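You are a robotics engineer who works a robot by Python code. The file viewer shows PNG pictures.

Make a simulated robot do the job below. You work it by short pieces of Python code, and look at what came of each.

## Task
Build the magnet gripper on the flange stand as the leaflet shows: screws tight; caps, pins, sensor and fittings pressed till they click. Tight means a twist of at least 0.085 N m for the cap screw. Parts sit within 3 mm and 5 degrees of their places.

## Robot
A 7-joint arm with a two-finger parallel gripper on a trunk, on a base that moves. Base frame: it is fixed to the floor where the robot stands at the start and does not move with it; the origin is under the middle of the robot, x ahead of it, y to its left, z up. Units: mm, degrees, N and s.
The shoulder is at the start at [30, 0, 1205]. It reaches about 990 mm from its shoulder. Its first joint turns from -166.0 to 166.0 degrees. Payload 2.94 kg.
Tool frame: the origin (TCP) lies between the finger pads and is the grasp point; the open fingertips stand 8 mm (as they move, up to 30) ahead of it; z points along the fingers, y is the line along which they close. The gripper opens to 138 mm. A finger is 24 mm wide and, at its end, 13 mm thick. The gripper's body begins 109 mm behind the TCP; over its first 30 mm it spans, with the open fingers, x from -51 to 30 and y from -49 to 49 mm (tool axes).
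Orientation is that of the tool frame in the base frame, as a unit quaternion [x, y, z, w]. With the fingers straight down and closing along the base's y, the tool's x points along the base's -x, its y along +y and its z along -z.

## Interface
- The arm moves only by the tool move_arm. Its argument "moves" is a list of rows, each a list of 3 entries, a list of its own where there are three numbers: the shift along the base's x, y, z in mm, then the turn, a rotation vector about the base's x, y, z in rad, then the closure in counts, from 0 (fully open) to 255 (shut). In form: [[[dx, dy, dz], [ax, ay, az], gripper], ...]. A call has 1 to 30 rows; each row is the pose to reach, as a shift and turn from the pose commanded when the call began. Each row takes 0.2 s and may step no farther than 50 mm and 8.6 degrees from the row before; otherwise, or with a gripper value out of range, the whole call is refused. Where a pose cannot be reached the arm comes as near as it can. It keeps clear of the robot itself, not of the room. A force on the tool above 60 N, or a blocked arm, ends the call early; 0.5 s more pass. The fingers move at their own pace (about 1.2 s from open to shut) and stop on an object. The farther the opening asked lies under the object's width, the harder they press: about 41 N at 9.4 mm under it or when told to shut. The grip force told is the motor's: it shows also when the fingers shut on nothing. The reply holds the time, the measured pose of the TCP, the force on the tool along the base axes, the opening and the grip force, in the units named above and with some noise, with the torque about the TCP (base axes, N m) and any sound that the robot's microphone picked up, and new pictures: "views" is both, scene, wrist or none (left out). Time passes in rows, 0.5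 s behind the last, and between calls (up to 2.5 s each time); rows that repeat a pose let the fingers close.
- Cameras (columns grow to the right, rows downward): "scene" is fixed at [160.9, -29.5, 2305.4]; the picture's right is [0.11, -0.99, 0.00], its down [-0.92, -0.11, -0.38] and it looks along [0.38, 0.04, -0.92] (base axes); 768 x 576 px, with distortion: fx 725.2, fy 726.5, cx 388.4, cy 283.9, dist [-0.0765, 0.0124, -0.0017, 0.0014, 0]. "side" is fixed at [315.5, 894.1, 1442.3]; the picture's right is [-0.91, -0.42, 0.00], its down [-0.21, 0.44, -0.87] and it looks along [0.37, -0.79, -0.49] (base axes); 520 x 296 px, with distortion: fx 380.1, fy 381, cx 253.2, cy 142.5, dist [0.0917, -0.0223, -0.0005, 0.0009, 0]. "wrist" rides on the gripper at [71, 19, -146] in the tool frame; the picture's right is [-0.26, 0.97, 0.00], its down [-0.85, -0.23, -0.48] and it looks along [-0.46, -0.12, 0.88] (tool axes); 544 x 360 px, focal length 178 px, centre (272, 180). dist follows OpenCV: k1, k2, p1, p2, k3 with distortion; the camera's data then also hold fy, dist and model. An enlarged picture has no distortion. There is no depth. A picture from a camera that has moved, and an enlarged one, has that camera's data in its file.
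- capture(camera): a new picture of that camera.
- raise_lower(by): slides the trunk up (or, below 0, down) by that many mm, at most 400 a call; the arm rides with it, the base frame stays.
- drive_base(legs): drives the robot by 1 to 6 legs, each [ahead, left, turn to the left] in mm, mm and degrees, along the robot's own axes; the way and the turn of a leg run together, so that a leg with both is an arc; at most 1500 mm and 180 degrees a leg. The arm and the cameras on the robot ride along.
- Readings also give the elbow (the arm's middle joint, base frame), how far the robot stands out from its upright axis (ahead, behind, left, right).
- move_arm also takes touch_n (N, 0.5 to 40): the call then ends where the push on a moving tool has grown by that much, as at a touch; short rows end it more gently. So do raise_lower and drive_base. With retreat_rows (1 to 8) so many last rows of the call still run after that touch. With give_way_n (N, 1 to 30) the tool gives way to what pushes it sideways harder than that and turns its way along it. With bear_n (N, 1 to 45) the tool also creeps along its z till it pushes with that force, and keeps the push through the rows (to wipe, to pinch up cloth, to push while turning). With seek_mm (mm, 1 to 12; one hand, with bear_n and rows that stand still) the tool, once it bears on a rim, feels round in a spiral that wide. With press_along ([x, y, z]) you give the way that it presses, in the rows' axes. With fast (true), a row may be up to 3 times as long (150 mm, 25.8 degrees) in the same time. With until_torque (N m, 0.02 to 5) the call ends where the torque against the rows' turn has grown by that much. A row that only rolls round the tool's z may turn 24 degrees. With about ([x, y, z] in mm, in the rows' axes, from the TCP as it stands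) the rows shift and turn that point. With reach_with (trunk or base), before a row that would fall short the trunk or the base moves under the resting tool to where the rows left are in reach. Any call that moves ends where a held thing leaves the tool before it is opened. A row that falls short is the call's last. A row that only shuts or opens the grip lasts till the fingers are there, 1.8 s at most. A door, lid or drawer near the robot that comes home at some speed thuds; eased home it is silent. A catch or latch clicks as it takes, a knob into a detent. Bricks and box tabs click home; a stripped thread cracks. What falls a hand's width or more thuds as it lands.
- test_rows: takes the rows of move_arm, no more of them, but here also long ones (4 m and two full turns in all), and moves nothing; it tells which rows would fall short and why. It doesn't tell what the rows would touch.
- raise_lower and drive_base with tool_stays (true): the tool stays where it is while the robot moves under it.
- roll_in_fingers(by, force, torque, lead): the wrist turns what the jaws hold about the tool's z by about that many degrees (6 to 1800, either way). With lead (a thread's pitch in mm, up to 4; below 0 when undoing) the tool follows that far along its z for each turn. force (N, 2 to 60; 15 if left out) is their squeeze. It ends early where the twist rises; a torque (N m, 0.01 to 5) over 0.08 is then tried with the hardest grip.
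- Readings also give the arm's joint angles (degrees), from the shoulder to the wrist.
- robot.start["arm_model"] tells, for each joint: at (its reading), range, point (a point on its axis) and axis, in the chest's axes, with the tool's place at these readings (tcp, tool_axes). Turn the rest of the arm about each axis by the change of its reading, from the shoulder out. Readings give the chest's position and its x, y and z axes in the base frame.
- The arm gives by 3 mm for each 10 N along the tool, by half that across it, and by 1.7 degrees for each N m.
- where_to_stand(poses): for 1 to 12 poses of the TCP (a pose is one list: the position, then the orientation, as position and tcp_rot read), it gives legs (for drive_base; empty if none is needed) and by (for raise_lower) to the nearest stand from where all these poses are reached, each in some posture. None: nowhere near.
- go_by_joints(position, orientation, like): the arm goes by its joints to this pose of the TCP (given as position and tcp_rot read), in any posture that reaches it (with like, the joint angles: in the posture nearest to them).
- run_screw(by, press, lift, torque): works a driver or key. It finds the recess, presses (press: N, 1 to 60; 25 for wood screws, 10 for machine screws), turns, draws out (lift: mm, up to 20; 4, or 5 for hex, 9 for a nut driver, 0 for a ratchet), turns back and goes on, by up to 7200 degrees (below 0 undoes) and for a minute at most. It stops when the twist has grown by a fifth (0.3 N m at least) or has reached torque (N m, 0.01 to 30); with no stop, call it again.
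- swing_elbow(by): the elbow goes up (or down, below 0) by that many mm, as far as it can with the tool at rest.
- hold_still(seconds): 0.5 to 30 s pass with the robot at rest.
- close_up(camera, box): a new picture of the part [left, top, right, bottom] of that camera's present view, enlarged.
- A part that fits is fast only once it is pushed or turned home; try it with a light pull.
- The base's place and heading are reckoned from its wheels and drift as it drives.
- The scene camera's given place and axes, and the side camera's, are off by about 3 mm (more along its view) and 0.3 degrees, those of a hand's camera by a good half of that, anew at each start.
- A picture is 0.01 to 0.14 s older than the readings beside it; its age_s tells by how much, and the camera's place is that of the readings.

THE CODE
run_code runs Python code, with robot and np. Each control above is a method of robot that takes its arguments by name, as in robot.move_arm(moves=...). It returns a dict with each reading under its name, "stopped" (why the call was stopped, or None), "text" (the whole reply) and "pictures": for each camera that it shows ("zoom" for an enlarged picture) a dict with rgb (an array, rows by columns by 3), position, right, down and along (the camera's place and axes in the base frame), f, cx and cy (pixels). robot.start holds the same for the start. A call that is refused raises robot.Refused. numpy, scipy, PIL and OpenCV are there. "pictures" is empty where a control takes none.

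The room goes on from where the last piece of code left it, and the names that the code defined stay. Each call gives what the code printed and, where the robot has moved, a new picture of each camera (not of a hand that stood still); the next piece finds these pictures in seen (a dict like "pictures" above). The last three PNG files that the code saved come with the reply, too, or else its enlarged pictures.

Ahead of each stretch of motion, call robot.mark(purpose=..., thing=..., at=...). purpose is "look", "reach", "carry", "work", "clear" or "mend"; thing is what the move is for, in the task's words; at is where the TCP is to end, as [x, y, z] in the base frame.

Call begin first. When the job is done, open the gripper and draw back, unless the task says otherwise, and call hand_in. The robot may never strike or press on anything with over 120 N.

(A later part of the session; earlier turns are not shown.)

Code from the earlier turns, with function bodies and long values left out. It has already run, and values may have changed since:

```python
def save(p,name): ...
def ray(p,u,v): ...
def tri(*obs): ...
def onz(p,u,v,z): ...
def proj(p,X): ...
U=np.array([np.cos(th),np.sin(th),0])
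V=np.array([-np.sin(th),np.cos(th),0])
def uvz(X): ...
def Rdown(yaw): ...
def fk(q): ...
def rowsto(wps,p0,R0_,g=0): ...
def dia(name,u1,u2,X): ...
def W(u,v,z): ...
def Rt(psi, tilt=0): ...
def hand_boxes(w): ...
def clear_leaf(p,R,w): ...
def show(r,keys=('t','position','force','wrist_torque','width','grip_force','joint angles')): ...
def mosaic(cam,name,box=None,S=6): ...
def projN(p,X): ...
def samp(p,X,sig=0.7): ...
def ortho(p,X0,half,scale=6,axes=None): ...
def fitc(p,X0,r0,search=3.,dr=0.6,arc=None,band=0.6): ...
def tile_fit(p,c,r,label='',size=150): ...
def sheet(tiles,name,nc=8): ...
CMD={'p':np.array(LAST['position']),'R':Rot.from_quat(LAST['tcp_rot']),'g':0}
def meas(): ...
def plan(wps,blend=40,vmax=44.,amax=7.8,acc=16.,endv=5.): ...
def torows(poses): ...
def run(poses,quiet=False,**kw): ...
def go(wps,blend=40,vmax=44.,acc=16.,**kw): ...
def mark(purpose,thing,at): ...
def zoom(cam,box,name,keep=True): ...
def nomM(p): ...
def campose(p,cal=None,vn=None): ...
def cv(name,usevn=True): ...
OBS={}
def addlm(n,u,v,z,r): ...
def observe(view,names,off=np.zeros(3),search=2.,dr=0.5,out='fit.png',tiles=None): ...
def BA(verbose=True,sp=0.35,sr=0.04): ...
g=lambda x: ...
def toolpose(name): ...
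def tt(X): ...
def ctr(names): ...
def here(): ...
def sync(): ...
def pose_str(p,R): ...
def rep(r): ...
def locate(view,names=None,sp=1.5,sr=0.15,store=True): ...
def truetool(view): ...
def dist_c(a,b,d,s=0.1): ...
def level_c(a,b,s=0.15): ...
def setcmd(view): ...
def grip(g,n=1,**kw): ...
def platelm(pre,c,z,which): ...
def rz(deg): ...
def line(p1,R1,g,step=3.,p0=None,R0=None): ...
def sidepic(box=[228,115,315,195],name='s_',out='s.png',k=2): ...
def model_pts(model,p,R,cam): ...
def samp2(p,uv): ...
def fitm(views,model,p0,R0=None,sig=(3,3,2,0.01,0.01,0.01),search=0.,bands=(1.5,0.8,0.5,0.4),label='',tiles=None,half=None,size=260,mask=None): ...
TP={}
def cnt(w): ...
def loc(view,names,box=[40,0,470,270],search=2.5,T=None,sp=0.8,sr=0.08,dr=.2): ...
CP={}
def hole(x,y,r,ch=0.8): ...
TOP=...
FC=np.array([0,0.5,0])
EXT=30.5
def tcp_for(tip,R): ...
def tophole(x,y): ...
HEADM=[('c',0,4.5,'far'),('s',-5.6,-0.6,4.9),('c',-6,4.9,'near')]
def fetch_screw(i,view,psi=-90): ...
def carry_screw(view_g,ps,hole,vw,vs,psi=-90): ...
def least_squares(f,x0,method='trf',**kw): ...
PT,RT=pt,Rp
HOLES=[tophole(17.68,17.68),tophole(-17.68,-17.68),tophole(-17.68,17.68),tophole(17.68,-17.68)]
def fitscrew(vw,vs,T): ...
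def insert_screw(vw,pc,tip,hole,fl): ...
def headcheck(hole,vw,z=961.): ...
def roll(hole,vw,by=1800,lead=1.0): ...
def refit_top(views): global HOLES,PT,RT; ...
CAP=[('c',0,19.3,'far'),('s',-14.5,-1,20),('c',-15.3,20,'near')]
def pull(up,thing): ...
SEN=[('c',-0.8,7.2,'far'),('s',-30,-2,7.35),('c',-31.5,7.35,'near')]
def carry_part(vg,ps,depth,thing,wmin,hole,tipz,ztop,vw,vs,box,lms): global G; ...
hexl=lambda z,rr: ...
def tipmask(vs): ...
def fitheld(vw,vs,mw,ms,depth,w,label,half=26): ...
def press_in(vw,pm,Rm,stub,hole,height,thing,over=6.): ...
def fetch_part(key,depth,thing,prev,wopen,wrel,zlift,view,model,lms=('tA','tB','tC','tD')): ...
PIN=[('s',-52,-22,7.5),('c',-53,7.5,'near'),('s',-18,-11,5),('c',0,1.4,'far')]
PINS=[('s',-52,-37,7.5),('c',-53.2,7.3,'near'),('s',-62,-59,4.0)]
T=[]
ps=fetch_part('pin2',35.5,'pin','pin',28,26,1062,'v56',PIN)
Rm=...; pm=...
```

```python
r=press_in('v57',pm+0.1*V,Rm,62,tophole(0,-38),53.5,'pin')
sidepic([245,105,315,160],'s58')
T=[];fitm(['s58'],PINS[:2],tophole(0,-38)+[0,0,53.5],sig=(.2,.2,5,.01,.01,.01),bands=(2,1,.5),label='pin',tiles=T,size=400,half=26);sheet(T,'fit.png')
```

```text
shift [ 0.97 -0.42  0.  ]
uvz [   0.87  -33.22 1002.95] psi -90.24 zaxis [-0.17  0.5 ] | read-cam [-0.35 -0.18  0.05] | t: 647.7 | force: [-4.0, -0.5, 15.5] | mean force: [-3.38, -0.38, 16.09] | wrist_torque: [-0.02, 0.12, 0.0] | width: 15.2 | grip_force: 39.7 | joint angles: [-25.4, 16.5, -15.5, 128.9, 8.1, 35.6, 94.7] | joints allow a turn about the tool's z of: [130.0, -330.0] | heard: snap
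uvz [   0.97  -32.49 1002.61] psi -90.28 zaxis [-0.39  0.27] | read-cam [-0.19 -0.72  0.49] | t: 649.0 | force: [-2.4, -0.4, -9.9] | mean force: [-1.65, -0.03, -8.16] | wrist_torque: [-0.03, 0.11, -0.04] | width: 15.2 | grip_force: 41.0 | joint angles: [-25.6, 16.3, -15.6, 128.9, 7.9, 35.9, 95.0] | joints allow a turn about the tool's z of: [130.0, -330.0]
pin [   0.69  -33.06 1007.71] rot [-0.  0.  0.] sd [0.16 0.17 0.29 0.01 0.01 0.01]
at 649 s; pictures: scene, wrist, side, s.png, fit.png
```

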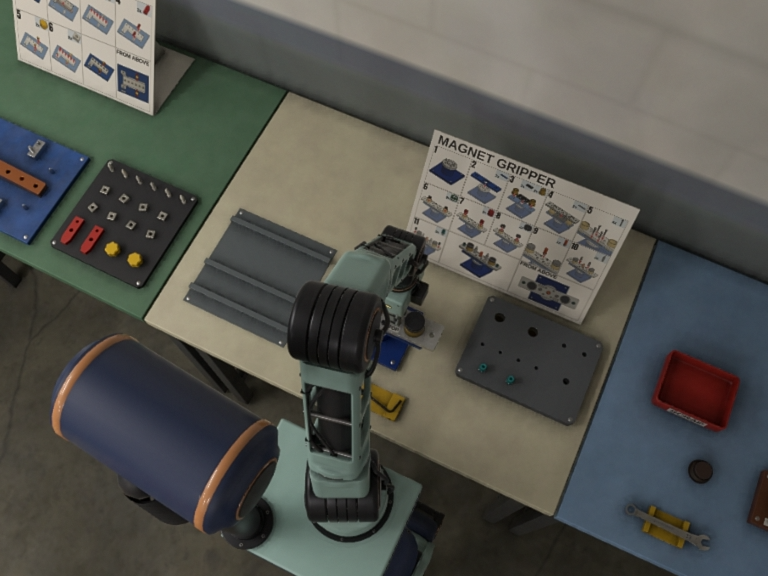

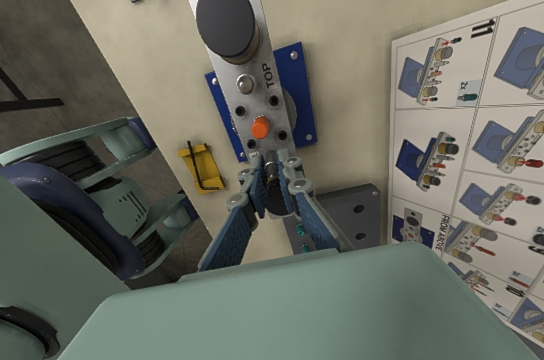

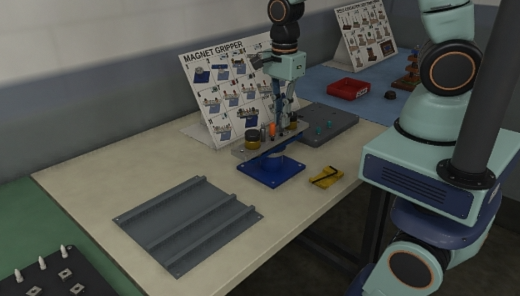

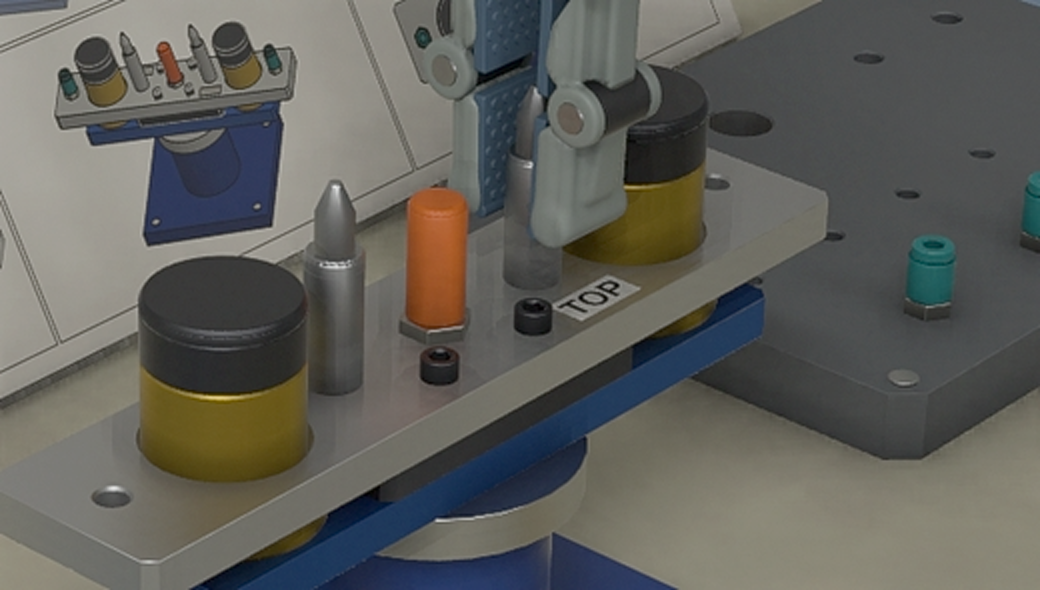

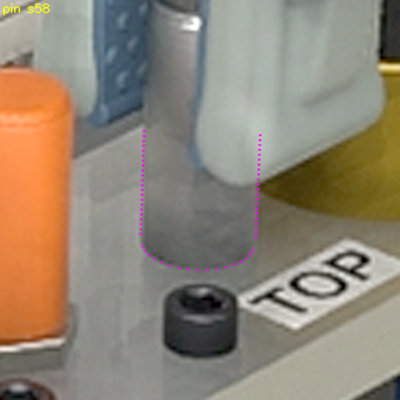

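```python
FIT=[('c',-0.7,6.2,'far'),('c',0,3.4,'all'),('s',-16,-5.5,6.6),('c',-17,6.6,'near')]
T=[]
for k in ['fit1','fit2']: TP[k],_=fitm(['ctray','s_tray2','v15','v47','v8'],FIT,np.r_[TP[k][:2],890.7],sig=(1,1,1,.01,.01,.01),bands=(1,.6,.4,.3),label=k,tiles=T,size=220)
sheet(T,'a.png',5)
ps=fetch_part('fit1',13,'fitting','pin',26,26,1062,'v59',FIT)
```

```text
fit1 [   6.09 -224.73  891.26] rot [ 0.  0. -0.] sd [0.05 0.05 0.09 0.01 0.01 0.01]
fit2 [   6.08 -284.73  891.22] rot [0. 0. 0.] sd [0.05 0.04 0.09 0.01 0.01 0.01]
leaflet clearance 153
uvz [   6.42 -224.06  907.6 ] psi -89.81 zaxis [0.06 0.07] | read-cam [-0.91 -0.22  1.6 ] | t: 653.1 | force: [0.8, -0.2, 0.5] | wrist_torque: [-0.01, 0.0, -0.02] | width: 25.4 | grip_force: 0.0 | joint angles: [4.2, 32.2, -16.0, 127.6, 22.3, 22.7, 51.7] | joints allow a turn about the tool's z of: [160.0, -300.0]
drop tB 0.18; v59 vn [-0.91 -0.43  1.23 -0.02  0.02  0.03] med 0.04 []
true uvz [   5.7  -224.85  908.87] psi -89.78 zaxis [0.05 0.04] | cmd uvz [   5.59 -224.73  908.76] psi -90.00 zaxis [0. 0.]
fit1 [   5.85 -224.78  891.26] rot [0. 0. 0.] sd [0.08 0.14 0.05 0.01 0.01 0.01]
at 653 s; pictures: scene, wrist, side, a.png, loc.png, fit.png
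```

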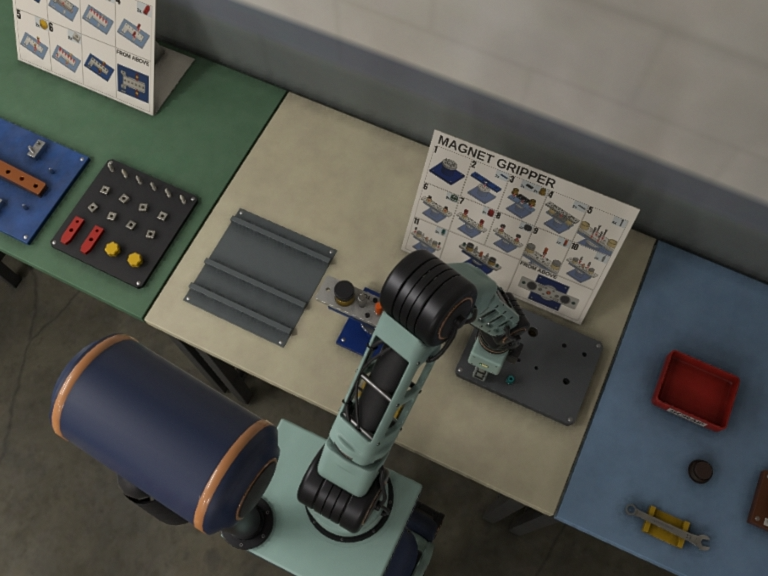

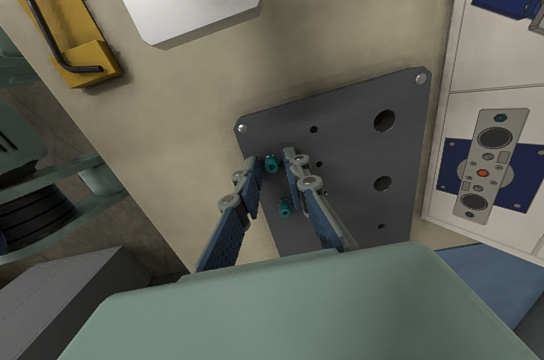

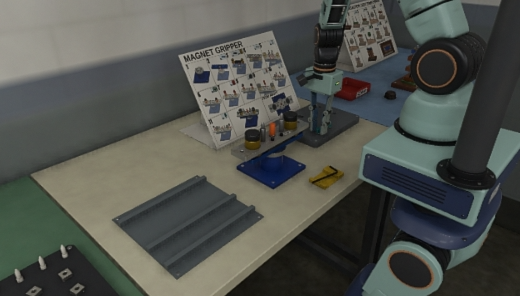

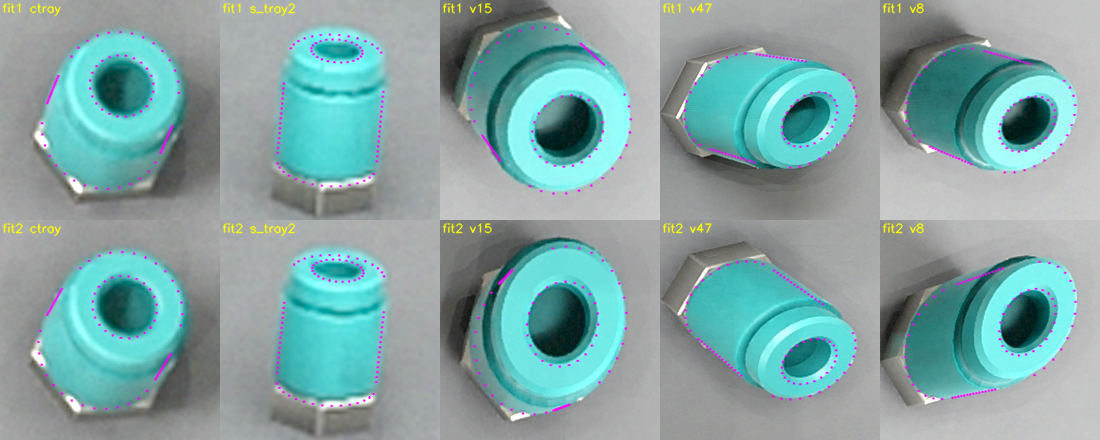

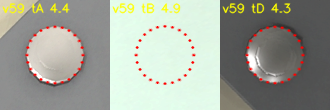

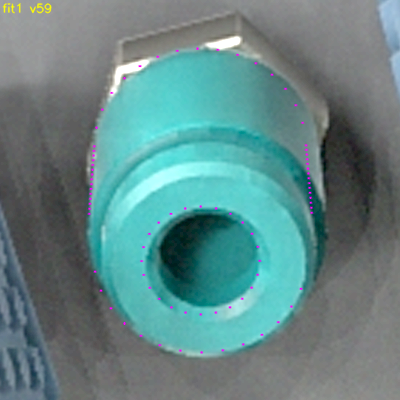

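```python
FIT=[('c',-0.7,6.2,'far'),('c',0,3.6,'all'),('s',-16,-5.5,6.9),('c',-17,6.9,'near')]
ps,_=fitm(['v59'],FIT,TP['fit1'],sig=(1,1,.05,.01,.01,.01),bands=(.8,.5,.3),label='fit1')
FITS=[('s',-16,-6,6.9),('c',-17,6.9,'near'),('s',-30,-27,3.9)]
if carry_part('v59',ps,13,'fitting',11,tophole(0,-114),979.5,1035,'v60','s60',[265,95,335,150],['rB','rC','tA']):
    pm,Rm=fitheld('v60','s60',FIT,FITS,13,14,'fitting',half=22)
    refit_top(['v60','s60']);print(uvz(pm+Rm.apply([0,0,-30])),uvz(tophole(0,-114)))
```

```text
fit1 [   6.11 -225.14  891.26] rot [0. 0. 0.] sd [0.08 0.1  0.05 0.01 0.01 0.01]
width 13.9 40.6 [0.4, 0.1, -0.5]
uvz [   1.49 -107.91 1009.98] psi -90.30 zaxis [ 0.22 -0.05] | read-cam [ 0.84  0.01 -0.68] | t: 656.3 | force: [0.8, -0.1, 0.2] | wrist_torque: [0.0, -0.01, 0.02] | width: 13.9 | grip_force: 40.7 | joint angles: [-19.6, 14.8, -21.8, 130.4, 9.2, 36.0, 81.9] | joints allow a turn about the tool's z of: [140.0, -320.0]
v60 vn [-0.29 -0.45 -0.62  0.    0.03  0.04] med 0.03 []
true uvz [   1.33 -108.45 1009.38] psi -90.27 zaxis [ 0.19 -0.05] | cmd uvz [   0.8  -109.01 1010.  ] psi -90.00 zaxis [0. 0.]
fitting [   0.74 -108.6   991.8 ] rot [-0.18  0.24  0.  ] sd [0.11 0.23 0.4  0.53 0.48 0.01]
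in tool [-0.14 -0.65 17.58]
top [  0.48   5.04 954.43] rot [0.04 0.1  0.37] sd [0.04 0.06 0.06 0.04 0.05 0.04]
[   0.61 -108.7   961.8 ] [   1.22 -108.96  954.34]
at 656 s; pictures: scene, wrist, side, s.png, loc.png, fit.png
```

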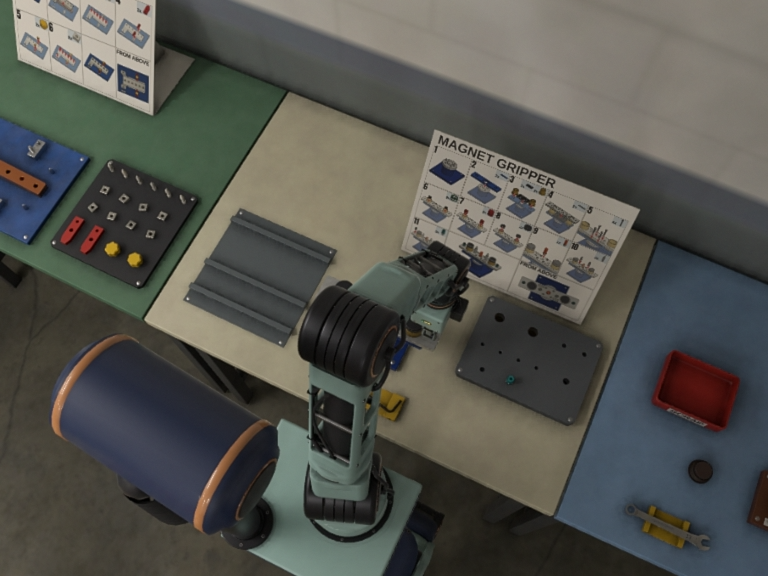

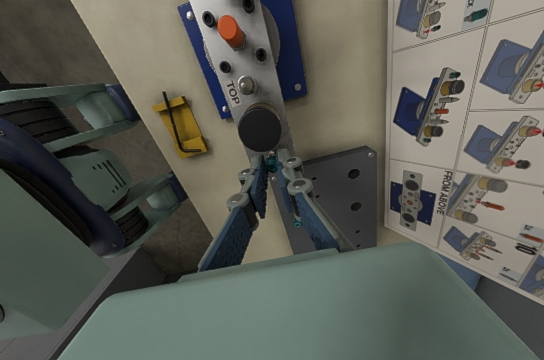

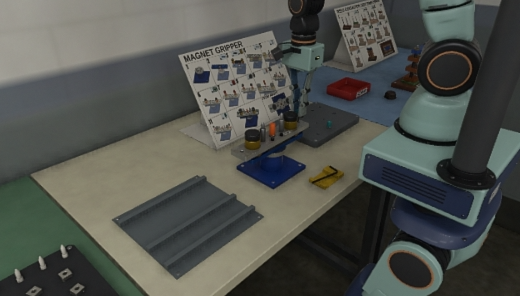

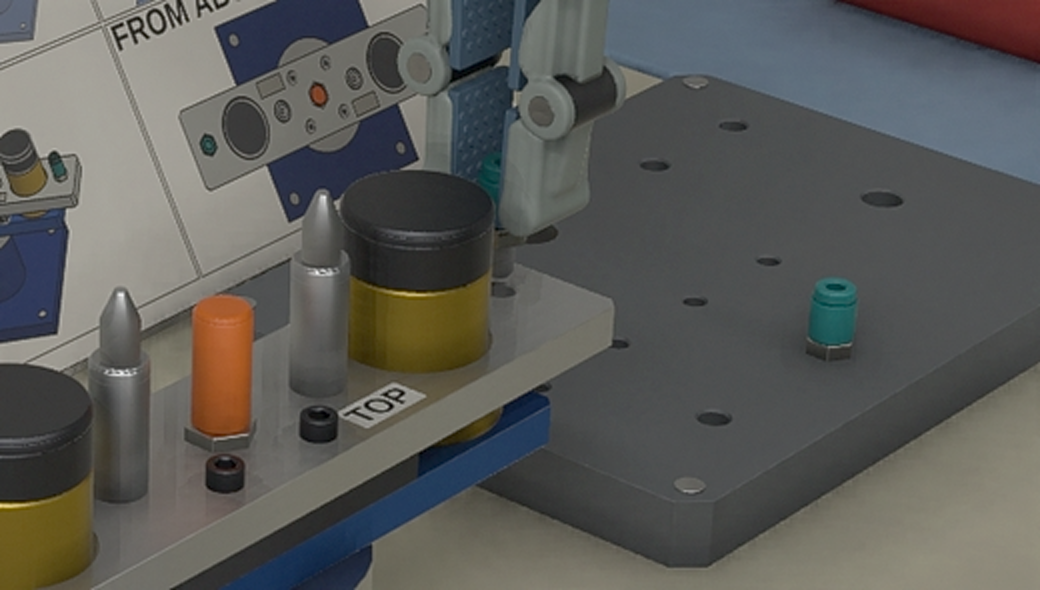

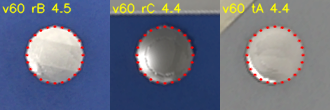

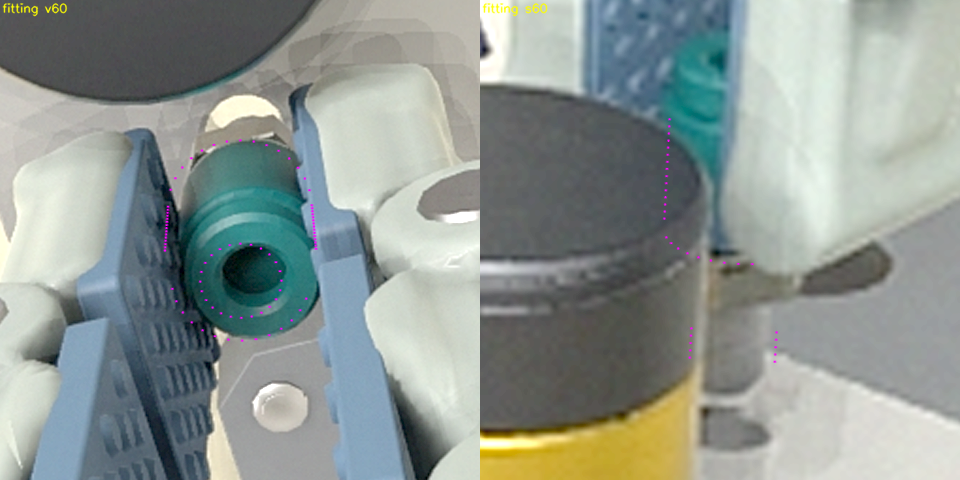

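```python
FITW=[('c',-0.7,6.2,'far'),('c',0,3.6,'all'),('c',-0.7,3.0,'far'),('c',-17,6.9,'near')]
def fitfitting(vw,vs,ms):
    p,R=truetool(vw);T=[];mk=tipmask(vs);mk.vw=vw;mk.w=14
    pm,Rm=fitm([vw,vs],{vw:FITW,vs:ms},p+R.apply(FC+[0,0,EXT])+[0,0,13],sig=(.3,.7,.4,.3,.3,.01),bands=(.8,.5,.4,.3),label='fitting',tiles=T,size=480,half=22,mask=mk);sheet(T,'fit.png')
    print('in tool',R.inv().apply(pm-p));return pm,Rm
pm,Rm=fitfitting('v60','s60',[('s',-30,-27,3.9)])
print(uvz(pm+Rm.apply([0,0,-30])),uvz(tophole(0,-114)))
```

```text
fitting [   1.97 -108.74  991.89] rot [-0.01 -0.03  0.  ] sd [0.12 0.18 0.37 0.28 0.29 0.01]
in tool [-0.27  0.58 17.49]
[   1.99 -108.75  961.89] [   1.22 -108.96  954.34]
at 656 s; pictures: fit.png
```

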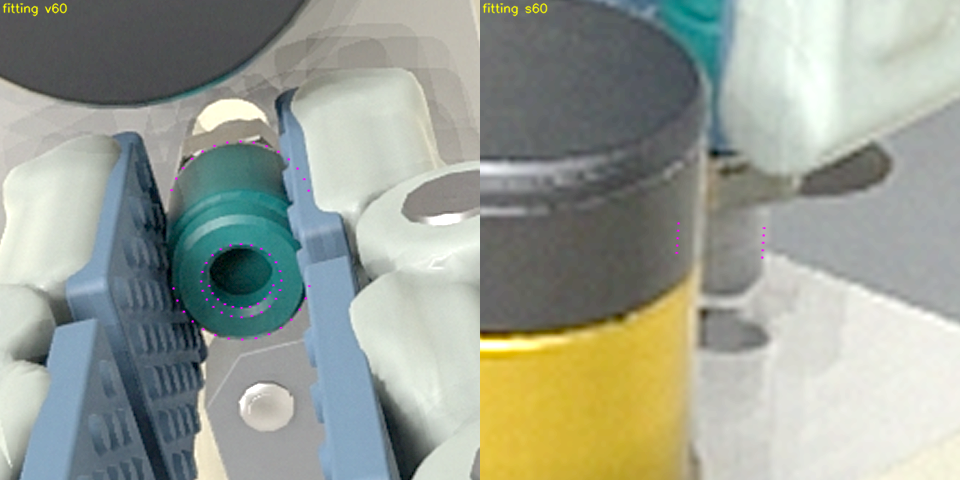

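```python
r=press_in('v60',pm,Rm,30,tophole(0,-114),21.4,'fitting')
sidepic([265,100,335,155],'s61');zoom('wrist',[235,125,315,195],'w_');
```

```text
shift [-0.76 -0.21  0.  ]
uvz [  -0.27 -107.77  993.89] psi -90.26 zaxis [0.26 0.02] | read-cam [ 1.69 -1.5  -0.19] | t: 659.6 | force: [-1.5, 0.9, 17.8] | mean force: [-1.4, 0.24, 16.97] | wrist_torque: [0.05, 0.09, 0.03] | width: 13.9 | grip_force: 40.6 | joint angles: [-18.6, 17.1, -20.9, 130.9, 10.9, 33.3, 80.2] | joints allow a turn about the tool's z of: [140.0, -320.0] | heard: snap
uvz [   1.   -109.26  993.27] psi -90.25 zaxis [0.16 0.06] | read-cam [ 0.43 -0.    0.43] | t: 660.9 | force: [-0.5, -0.6, -6.5] | mean force: [0.41, -0.77, -6.09] | wrist_torque: [0.01, 0.0, 0.0] | width: 13.9 | grip_force: 40.2 | joint angles: [-18.8, 16.8, -21.0, 131.1, 10.8, 33.4, 80.4] | joints allow a turn about the tool's z of: [140.0, -320.0]
at 661 s; pictures: scene, wrist, side, s.png, w_.png
```

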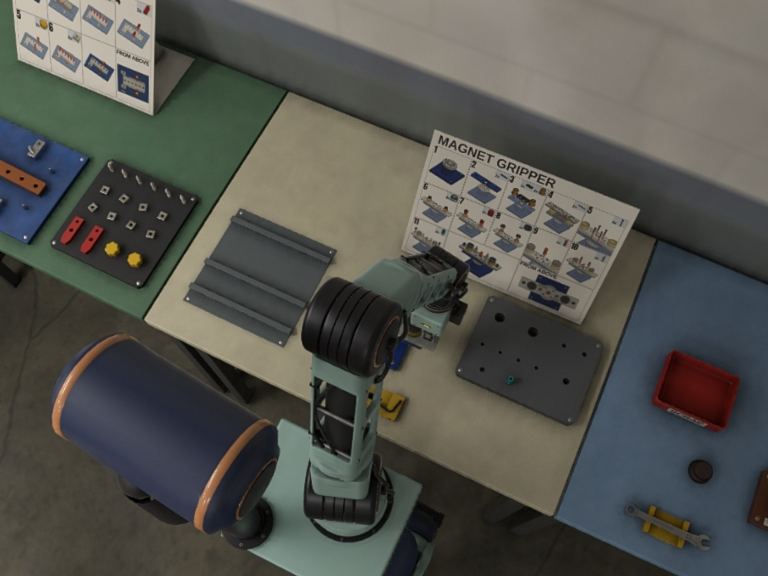

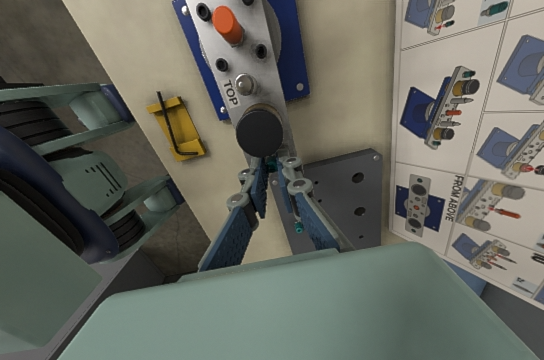

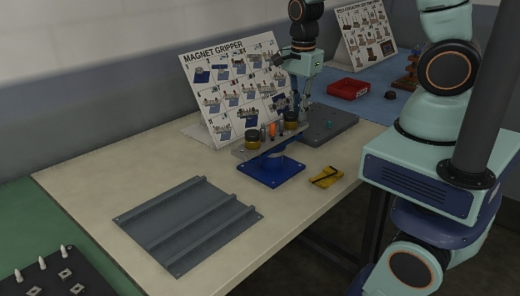

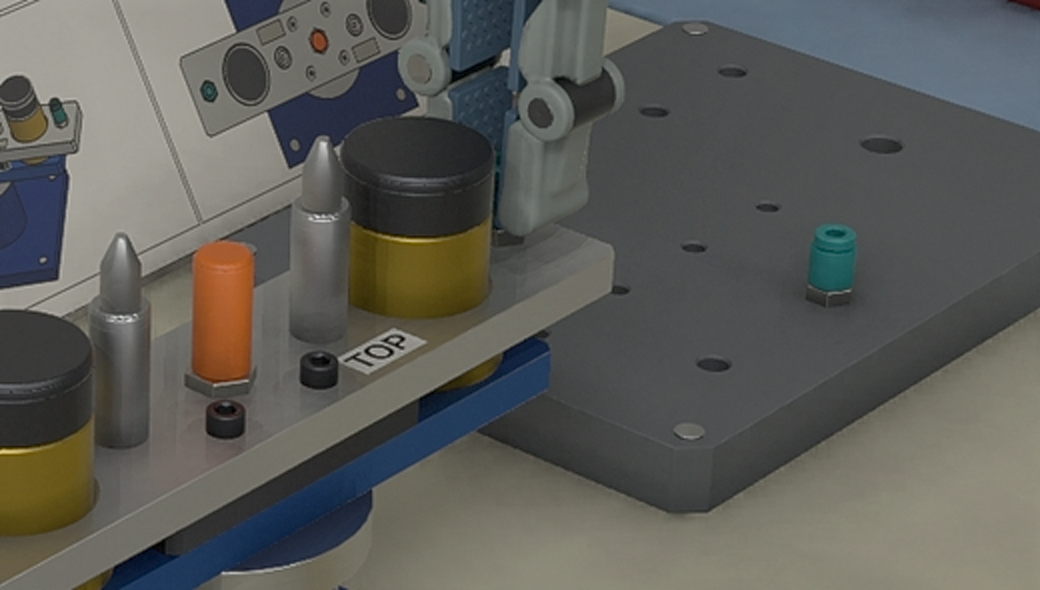

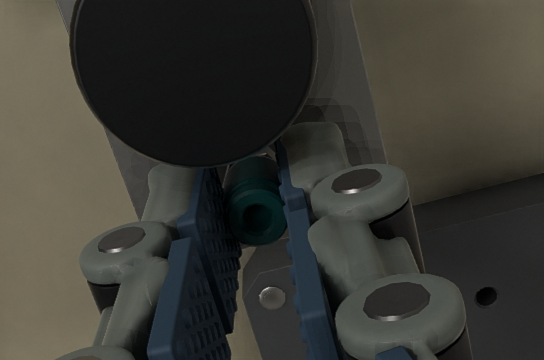

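```python
ps=fetch_part('fit2',13,'fitting','fitting',26,26,1025,'v62',FIT,lms=('tA','tD','tC'))
if ps is not None and np.linalg.norm((ps-truetool('v62')[0])[:2])<3 and np.linalg.norm((ps-TP['fit2'])[:2])<1:
    if carry_part('v62',ps,13,'fitting',11,tophole(0,114),979.5,1082,'v63','s63',[210,118,280,173],['rr1','rr0','rA','rD']):
        pm,Rm=fitfitting('v63','s63',FITS)
        refit_top(['v63','s63']);print(uvz(pm+Rm.apply([0,0,-30])),uvz(tophole(0,114)))
```

```text
leaflet clearance 153
uvz [   4.53 -284.41  909.29] psi -89.64 zaxis [-0.18 -0.34] | read-cam [-0.19 -0.06 -0.89] | t: 664.4 | force: [-0.2, 0.1, -0.4] | wrist_torque: [0.02, -0.02, -0.02] | width: 26.3 | grip_force: 0.0 | joint angles: [10.7, 34.4, -18.1, 123.3, 23.1, 25.5, 43.3] | joints allow a turn about the tool's z of: [170.0, -290.0]
v62 vn [-0.12 -0.44 -0.56 -0.01 -0.   -0.03] med 0.02 []
true uvz [   4.53 -284.86  908.73] psi -89.67 zaxis [-0.17 -0.35] | cmd uvz [   5.58 -284.73  908.72] psi -90.00 zaxis [0. 0.]
fit2 [   6.15 -284.92  891.22] rot [ 0. -0. -0.] sd [0.09 0.14 0.05 0.01 0.01 0.01]
width 14.1 40.5 [0.2, -0.1, 0.9]
uvz [   1.15  120.06 1010.69] psi -90.17 zaxis [0.06 0.32] | read-cam [0.48 0.61 0.21] | t: 669.1 | force: [0.0, 0.0, 0.3] | wrist_torque: [0.0, 0.02, 0.02] | width: 14.1 | grip_force: 40.8 | joint angles: [-37.4, 21.7, -5.7, 117.8, 3.6, 40.5, 120.1] | joints allow a turn about the tool's z of: [100.0, -350.0]
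v63 vn [-0.93 -0.08 -1.14 -0.05  0.01 -0.04] med 0.27 [('rD', 1.9)]
true uvz [   0.27  119.59 1009.6 ] psi -90.21 zaxis [0.07 0.27] | cmd uvz [  -0.77  119.04 1010.  ] psi -90.00 zaxis [0. 0.]
fitting [  0.78 119.17 992.1 ] rot [ 0.01 -0.02 -0.  ] sd [0.1  0.15 0.3  0.28 0.28 0.01]
in tool [-0.5   0.49 17.5 ]
top [  0.56   5.13 954.37] rot [0.04 0.1  0.33] sd [0.05 0.06 0.06 0.03 0.05 0.04]
[  0.79 119.18 962.1 ] [ -0.09 119.12 954.44]
at 669 s; pictures: scene, wrist, side, s.png, loc.png, fit.png
```

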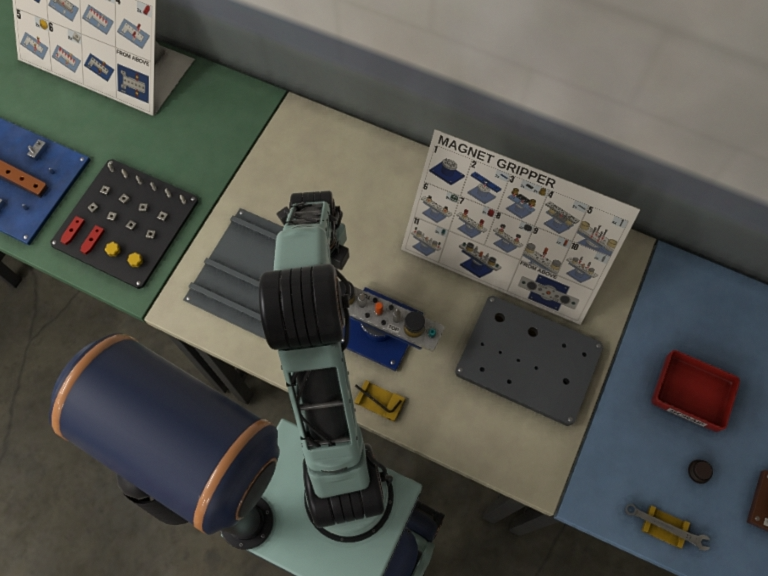

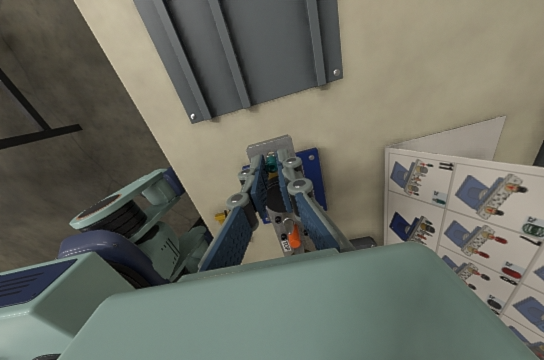

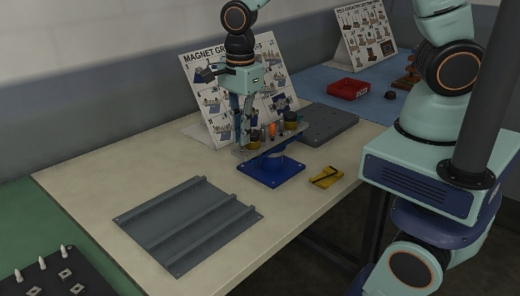

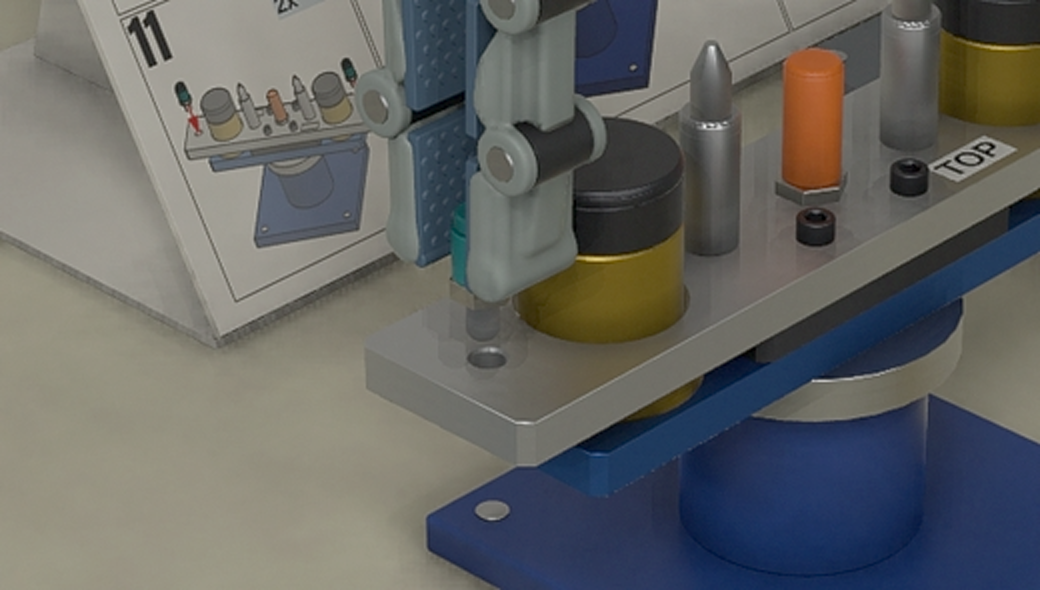

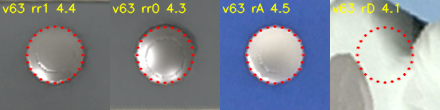

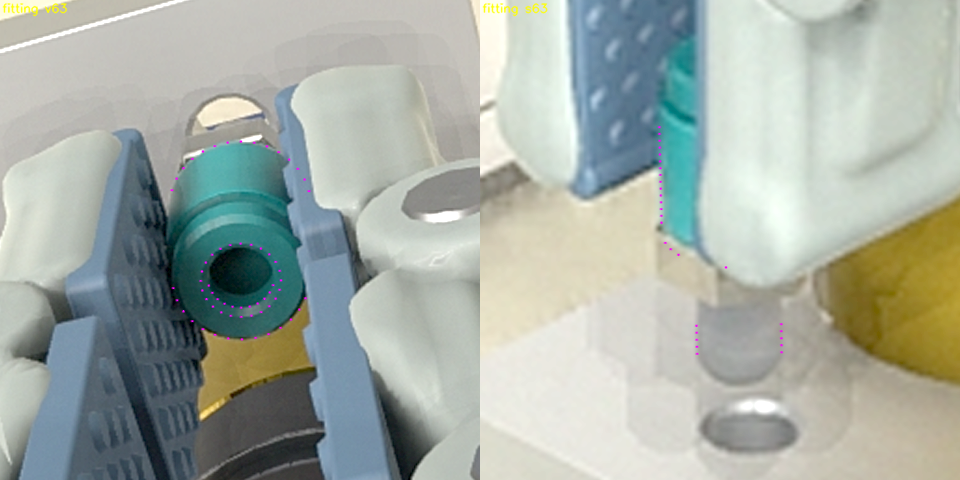

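```python
r=press_in('v63',pm,Rm,30,tophole(0,114),21.4,'fitting')
sidepic([210,118,280,173],'s64');
```

```text
shift [-0.88 -0.05  0.  ]
uvz [ -0.43 119.27 993.66] psi -90.19 zaxis [0.01 0.53] | read-cam [-1.02 -0.39 -0.06] | t: 672.5 | force: [-1.9, 1.7, 12.6] | mean force: [-2.28, 1.12, 12.38] | wrist_torque: [0.03, 0.17, 0.05] | width: 14.1 | grip_force: 40.7 | joint angles: [-37.0, 23.7, -5.4, 118.4, 4.2, 37.8, 119.5] | joints allow a turn about the tool's z of: [100.0, -350.0] | heard: snap
uvz [ -0.48 118.8  993.39] psi -90.20 zaxis [-0.14  0.38] | read-cam [-0.88  0.12  0.21] | t: 673.6 | force: [-2.3, 1.3, -2.5] | mean force: [-1.81, 1.62, -2.67] | wrist_torque: [0.08, 0.05, 0.04] | width: 14.1 | grip_force: 40.8 | joint angles: [-37.1, 23.6, -5.4, 118.4, 4.2, 38.0, 119.5] | joints allow a turn about the tool's z of: [100.0, -350.0]
at 674 s; pictures: scene, wrist, side, s.png
```

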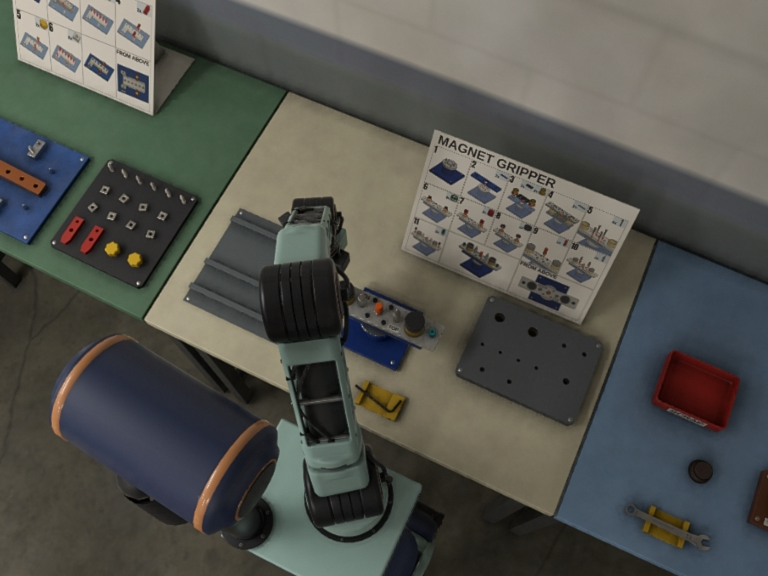

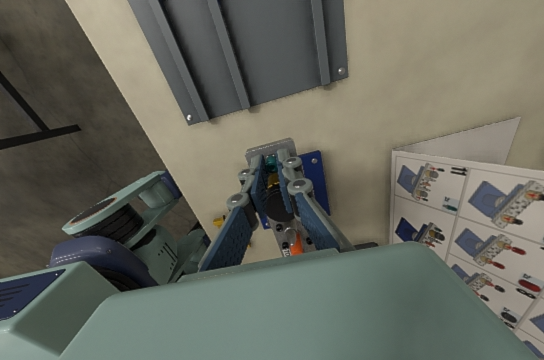

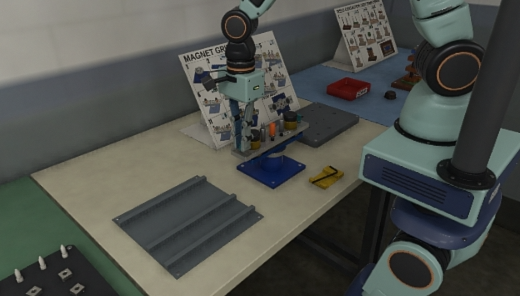

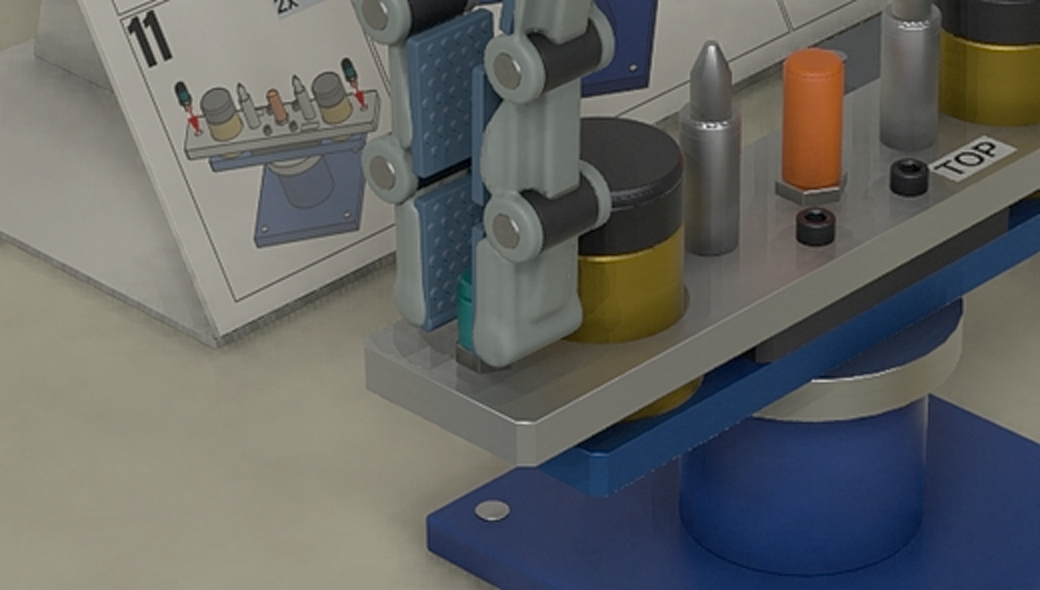

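```python
p0=CMD['p'].copy();R=CMD['R'];end=W(-20,300,1150)
mark('clear','fitting',end);grip(cnt(28),quiet=True)
r=go([(np.r_[p0[:2],1075],R,cnt(28)),(end,Rt(-70),0)],blend=[35])
r=grip(0,quiet=True) if r['width']<130 else r
print(r['width'])
zoom('scene',[312,262,452,367],'cF');sidepic([225,100,315,195],'sF',k=2)
zoom('side',[225,103,312,162],'sF2',keep=False)
T=[];VS=['cF','sF2']
pt,Rp=fitm(VS,TOP[:4],PT,RT,sig=(1,1,1,.5,.5,1),label='top plate')
for k in 'LR': fitm(VS,CAP,np.r_[CP[k][:2],992.5],sig=(1,1,2,1,1,.01),label='cap'+k,tiles=T,size=180)
fitm(VS,SEN,tophole(0,0)+[0,0,35.3],sig=(1,1,2,1,1,.01),label='sensor',tiles=T,size=180)
for s_ in(1,-1):
    fitm(VS,PIN,tophole(0,38*s_)+[0,0,53.5],sig=(1,1,2,1,1,.01),label='pin',tiles=T,size=180)
    fitm(VS,FIT,tophole(0,114*s_)+[0,0,21.4],sig=(1,1,1,1,1,.01),bands=(1,.6,.4),label='fitting',tiles=T,size=180)
for h_ in HOLES: fitm(VS,HEADM,h_+[0,0,6],sig=(.5,.5,1,.01,.01,.01),bands=(1,.6,.4),label='screw',tiles=T,size=180)
sheet(T,'fit.png',8)
```

```text
uvz [ -19.66  300.39 1149.96] psi -70.07 zaxis [0.07 0.19] | read-cam [-0.1   1.04  1.34] | t: 676.7 | force: [0.5, 0.3, 0.0] | wrist_torque: [0.01, -0.02, 0.02] | width: 137.8 | grip_force: 0.1 | joint angles: [-49.4, 25.6, 1.6, 84.9, -0.7, 69.4, 121.7] | joints allow a turn about the tool's z of: [60.0, -330.0]
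137.8
top plate [  0.25   5.01 954.73] rot [0.2  0.16 0.5 ] sd [0.08 0.14 0.14 0.07 0.22 0.06]
capL [  0.48  80.83 992.74] rot [-0.9  -0.82  0.  ] sd [0.14 0.14 0.15 0.63 0.66 0.01]
capR [  1.03 -71.12 992.64] rot [-0.96 -0.79 -0.  ] sd [0.15 0.12 0.17 0.61 0.73 0.01]
sensor [  0.38   4.77 989.89] rot [-0.1   0.12  0.  ] sd [0.16 0.14 0.27 0.43 0.48 0.01]
pin [  -0.67   43.29 1007.68] rot [-0.67 -1.05  0.  ] sd [0.22 0.23 0.23 0.34 0.33 0.01]
fitting [ -0.3  118.69 976.69] rot [ 0.12  0.09 -0.  ] sd [0.16 0.14 0.19 0.77 0.78 0.01]
pin [   0.86  -33.03 1007.39] rot [-0.3  -0.11  0.  ] sd [0.26 0.18 0.29 0.29 0.39 0.01]
fitting [   1.44 -109.    975.71] rot [-0.08  0.02  0.  ] sd [0.23 0.18 0.27 0.83 0.87 0.01]
screw [ 18.75  22.81 960.28] rot [-0. -0.  0.] sd [0.2  0.16 0.49 0.01 0.01 0.01]
screw [-16.72 -12.76 960.6 ] rot [ 0. -0. -0.] sd [0.17 0.14 0.29 0.01 0.01 0.01]
screw [-16.82  22.66 960.68] rot [-0. -0.  0.] sd [0.17 0.14 0.28 0.01 0.01 0.01]
screw [ 18.74 -12.65 960.52] rot [-0. -0. -0.] sd [0.19 0.15 0.48 0.01 0.01 0.01]
at 677 s; pictures: scene, wrist, side, cF.png, s.png, fit.png
```

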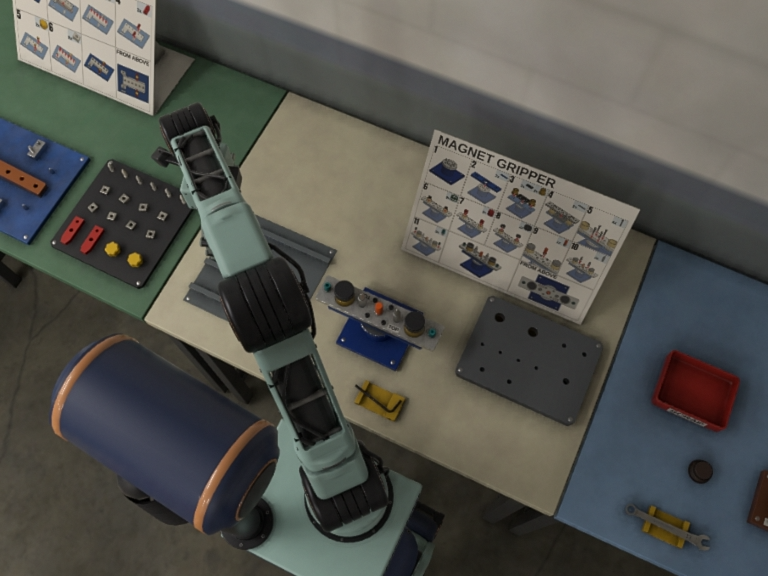

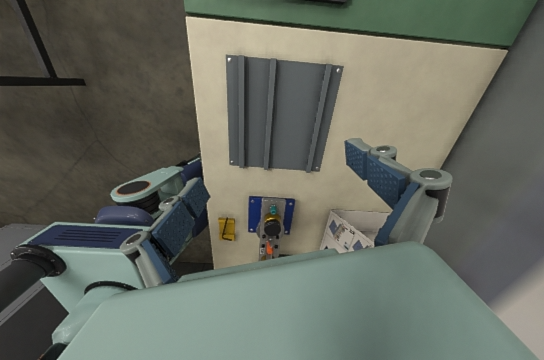

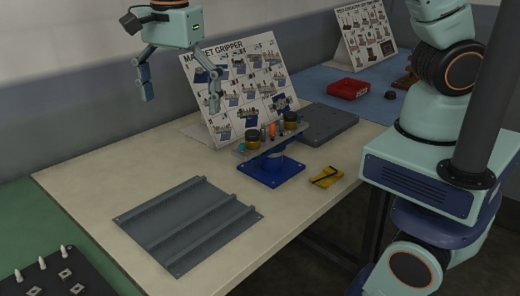

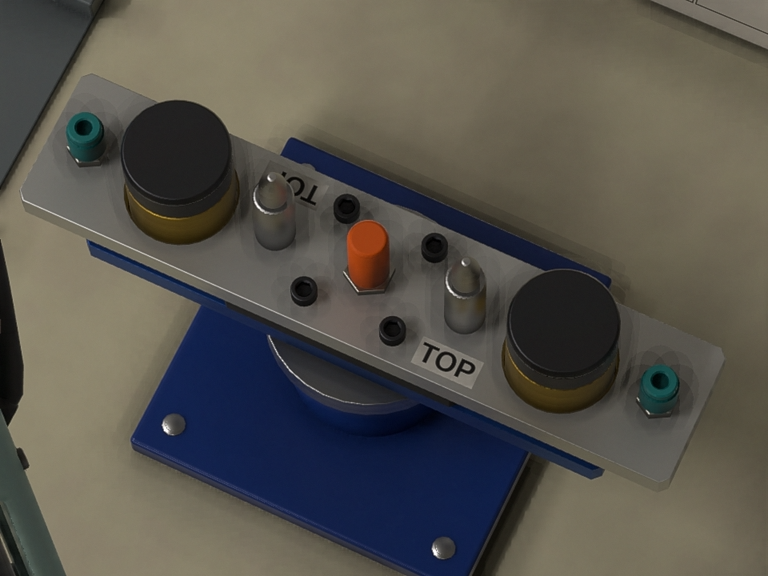

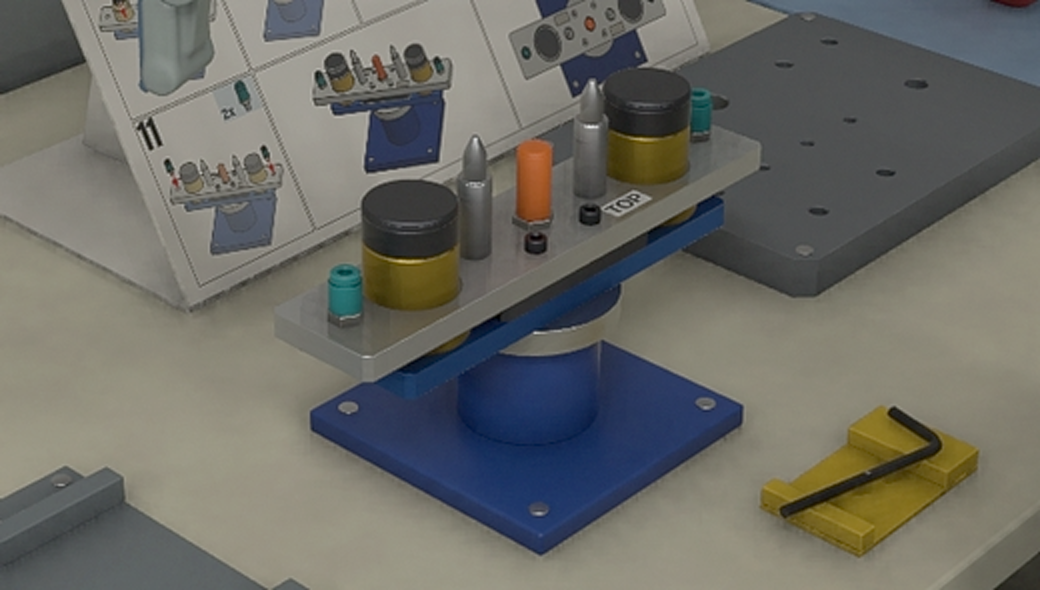

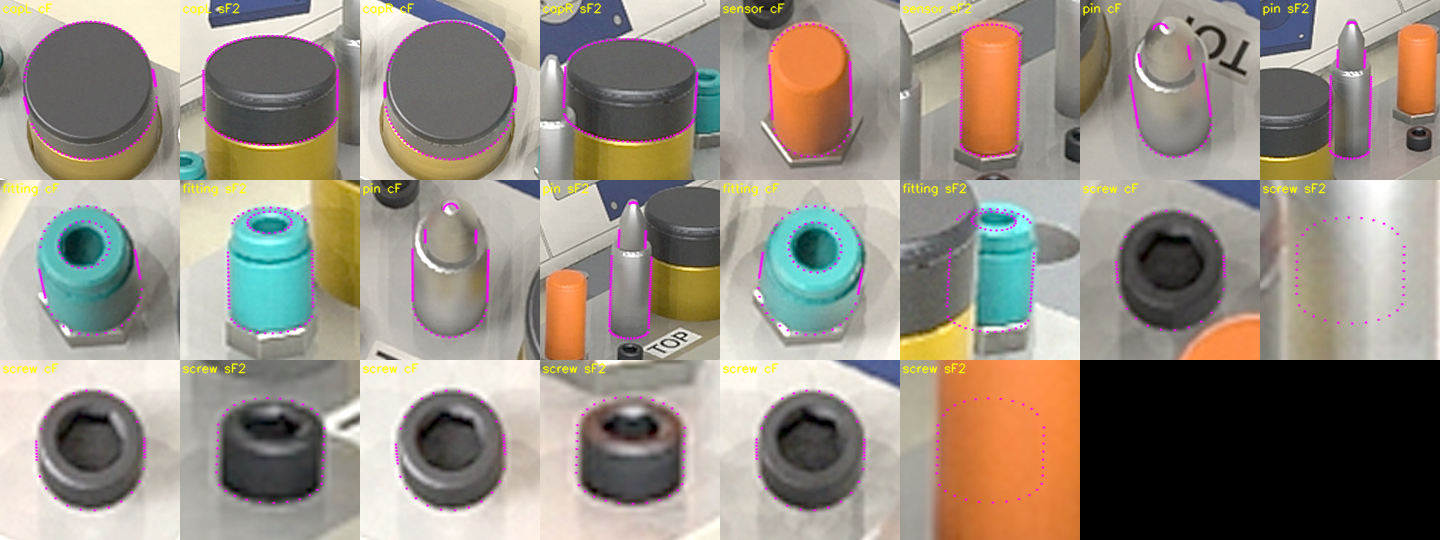

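Request:
hand_in()

```text
Handed in.
```

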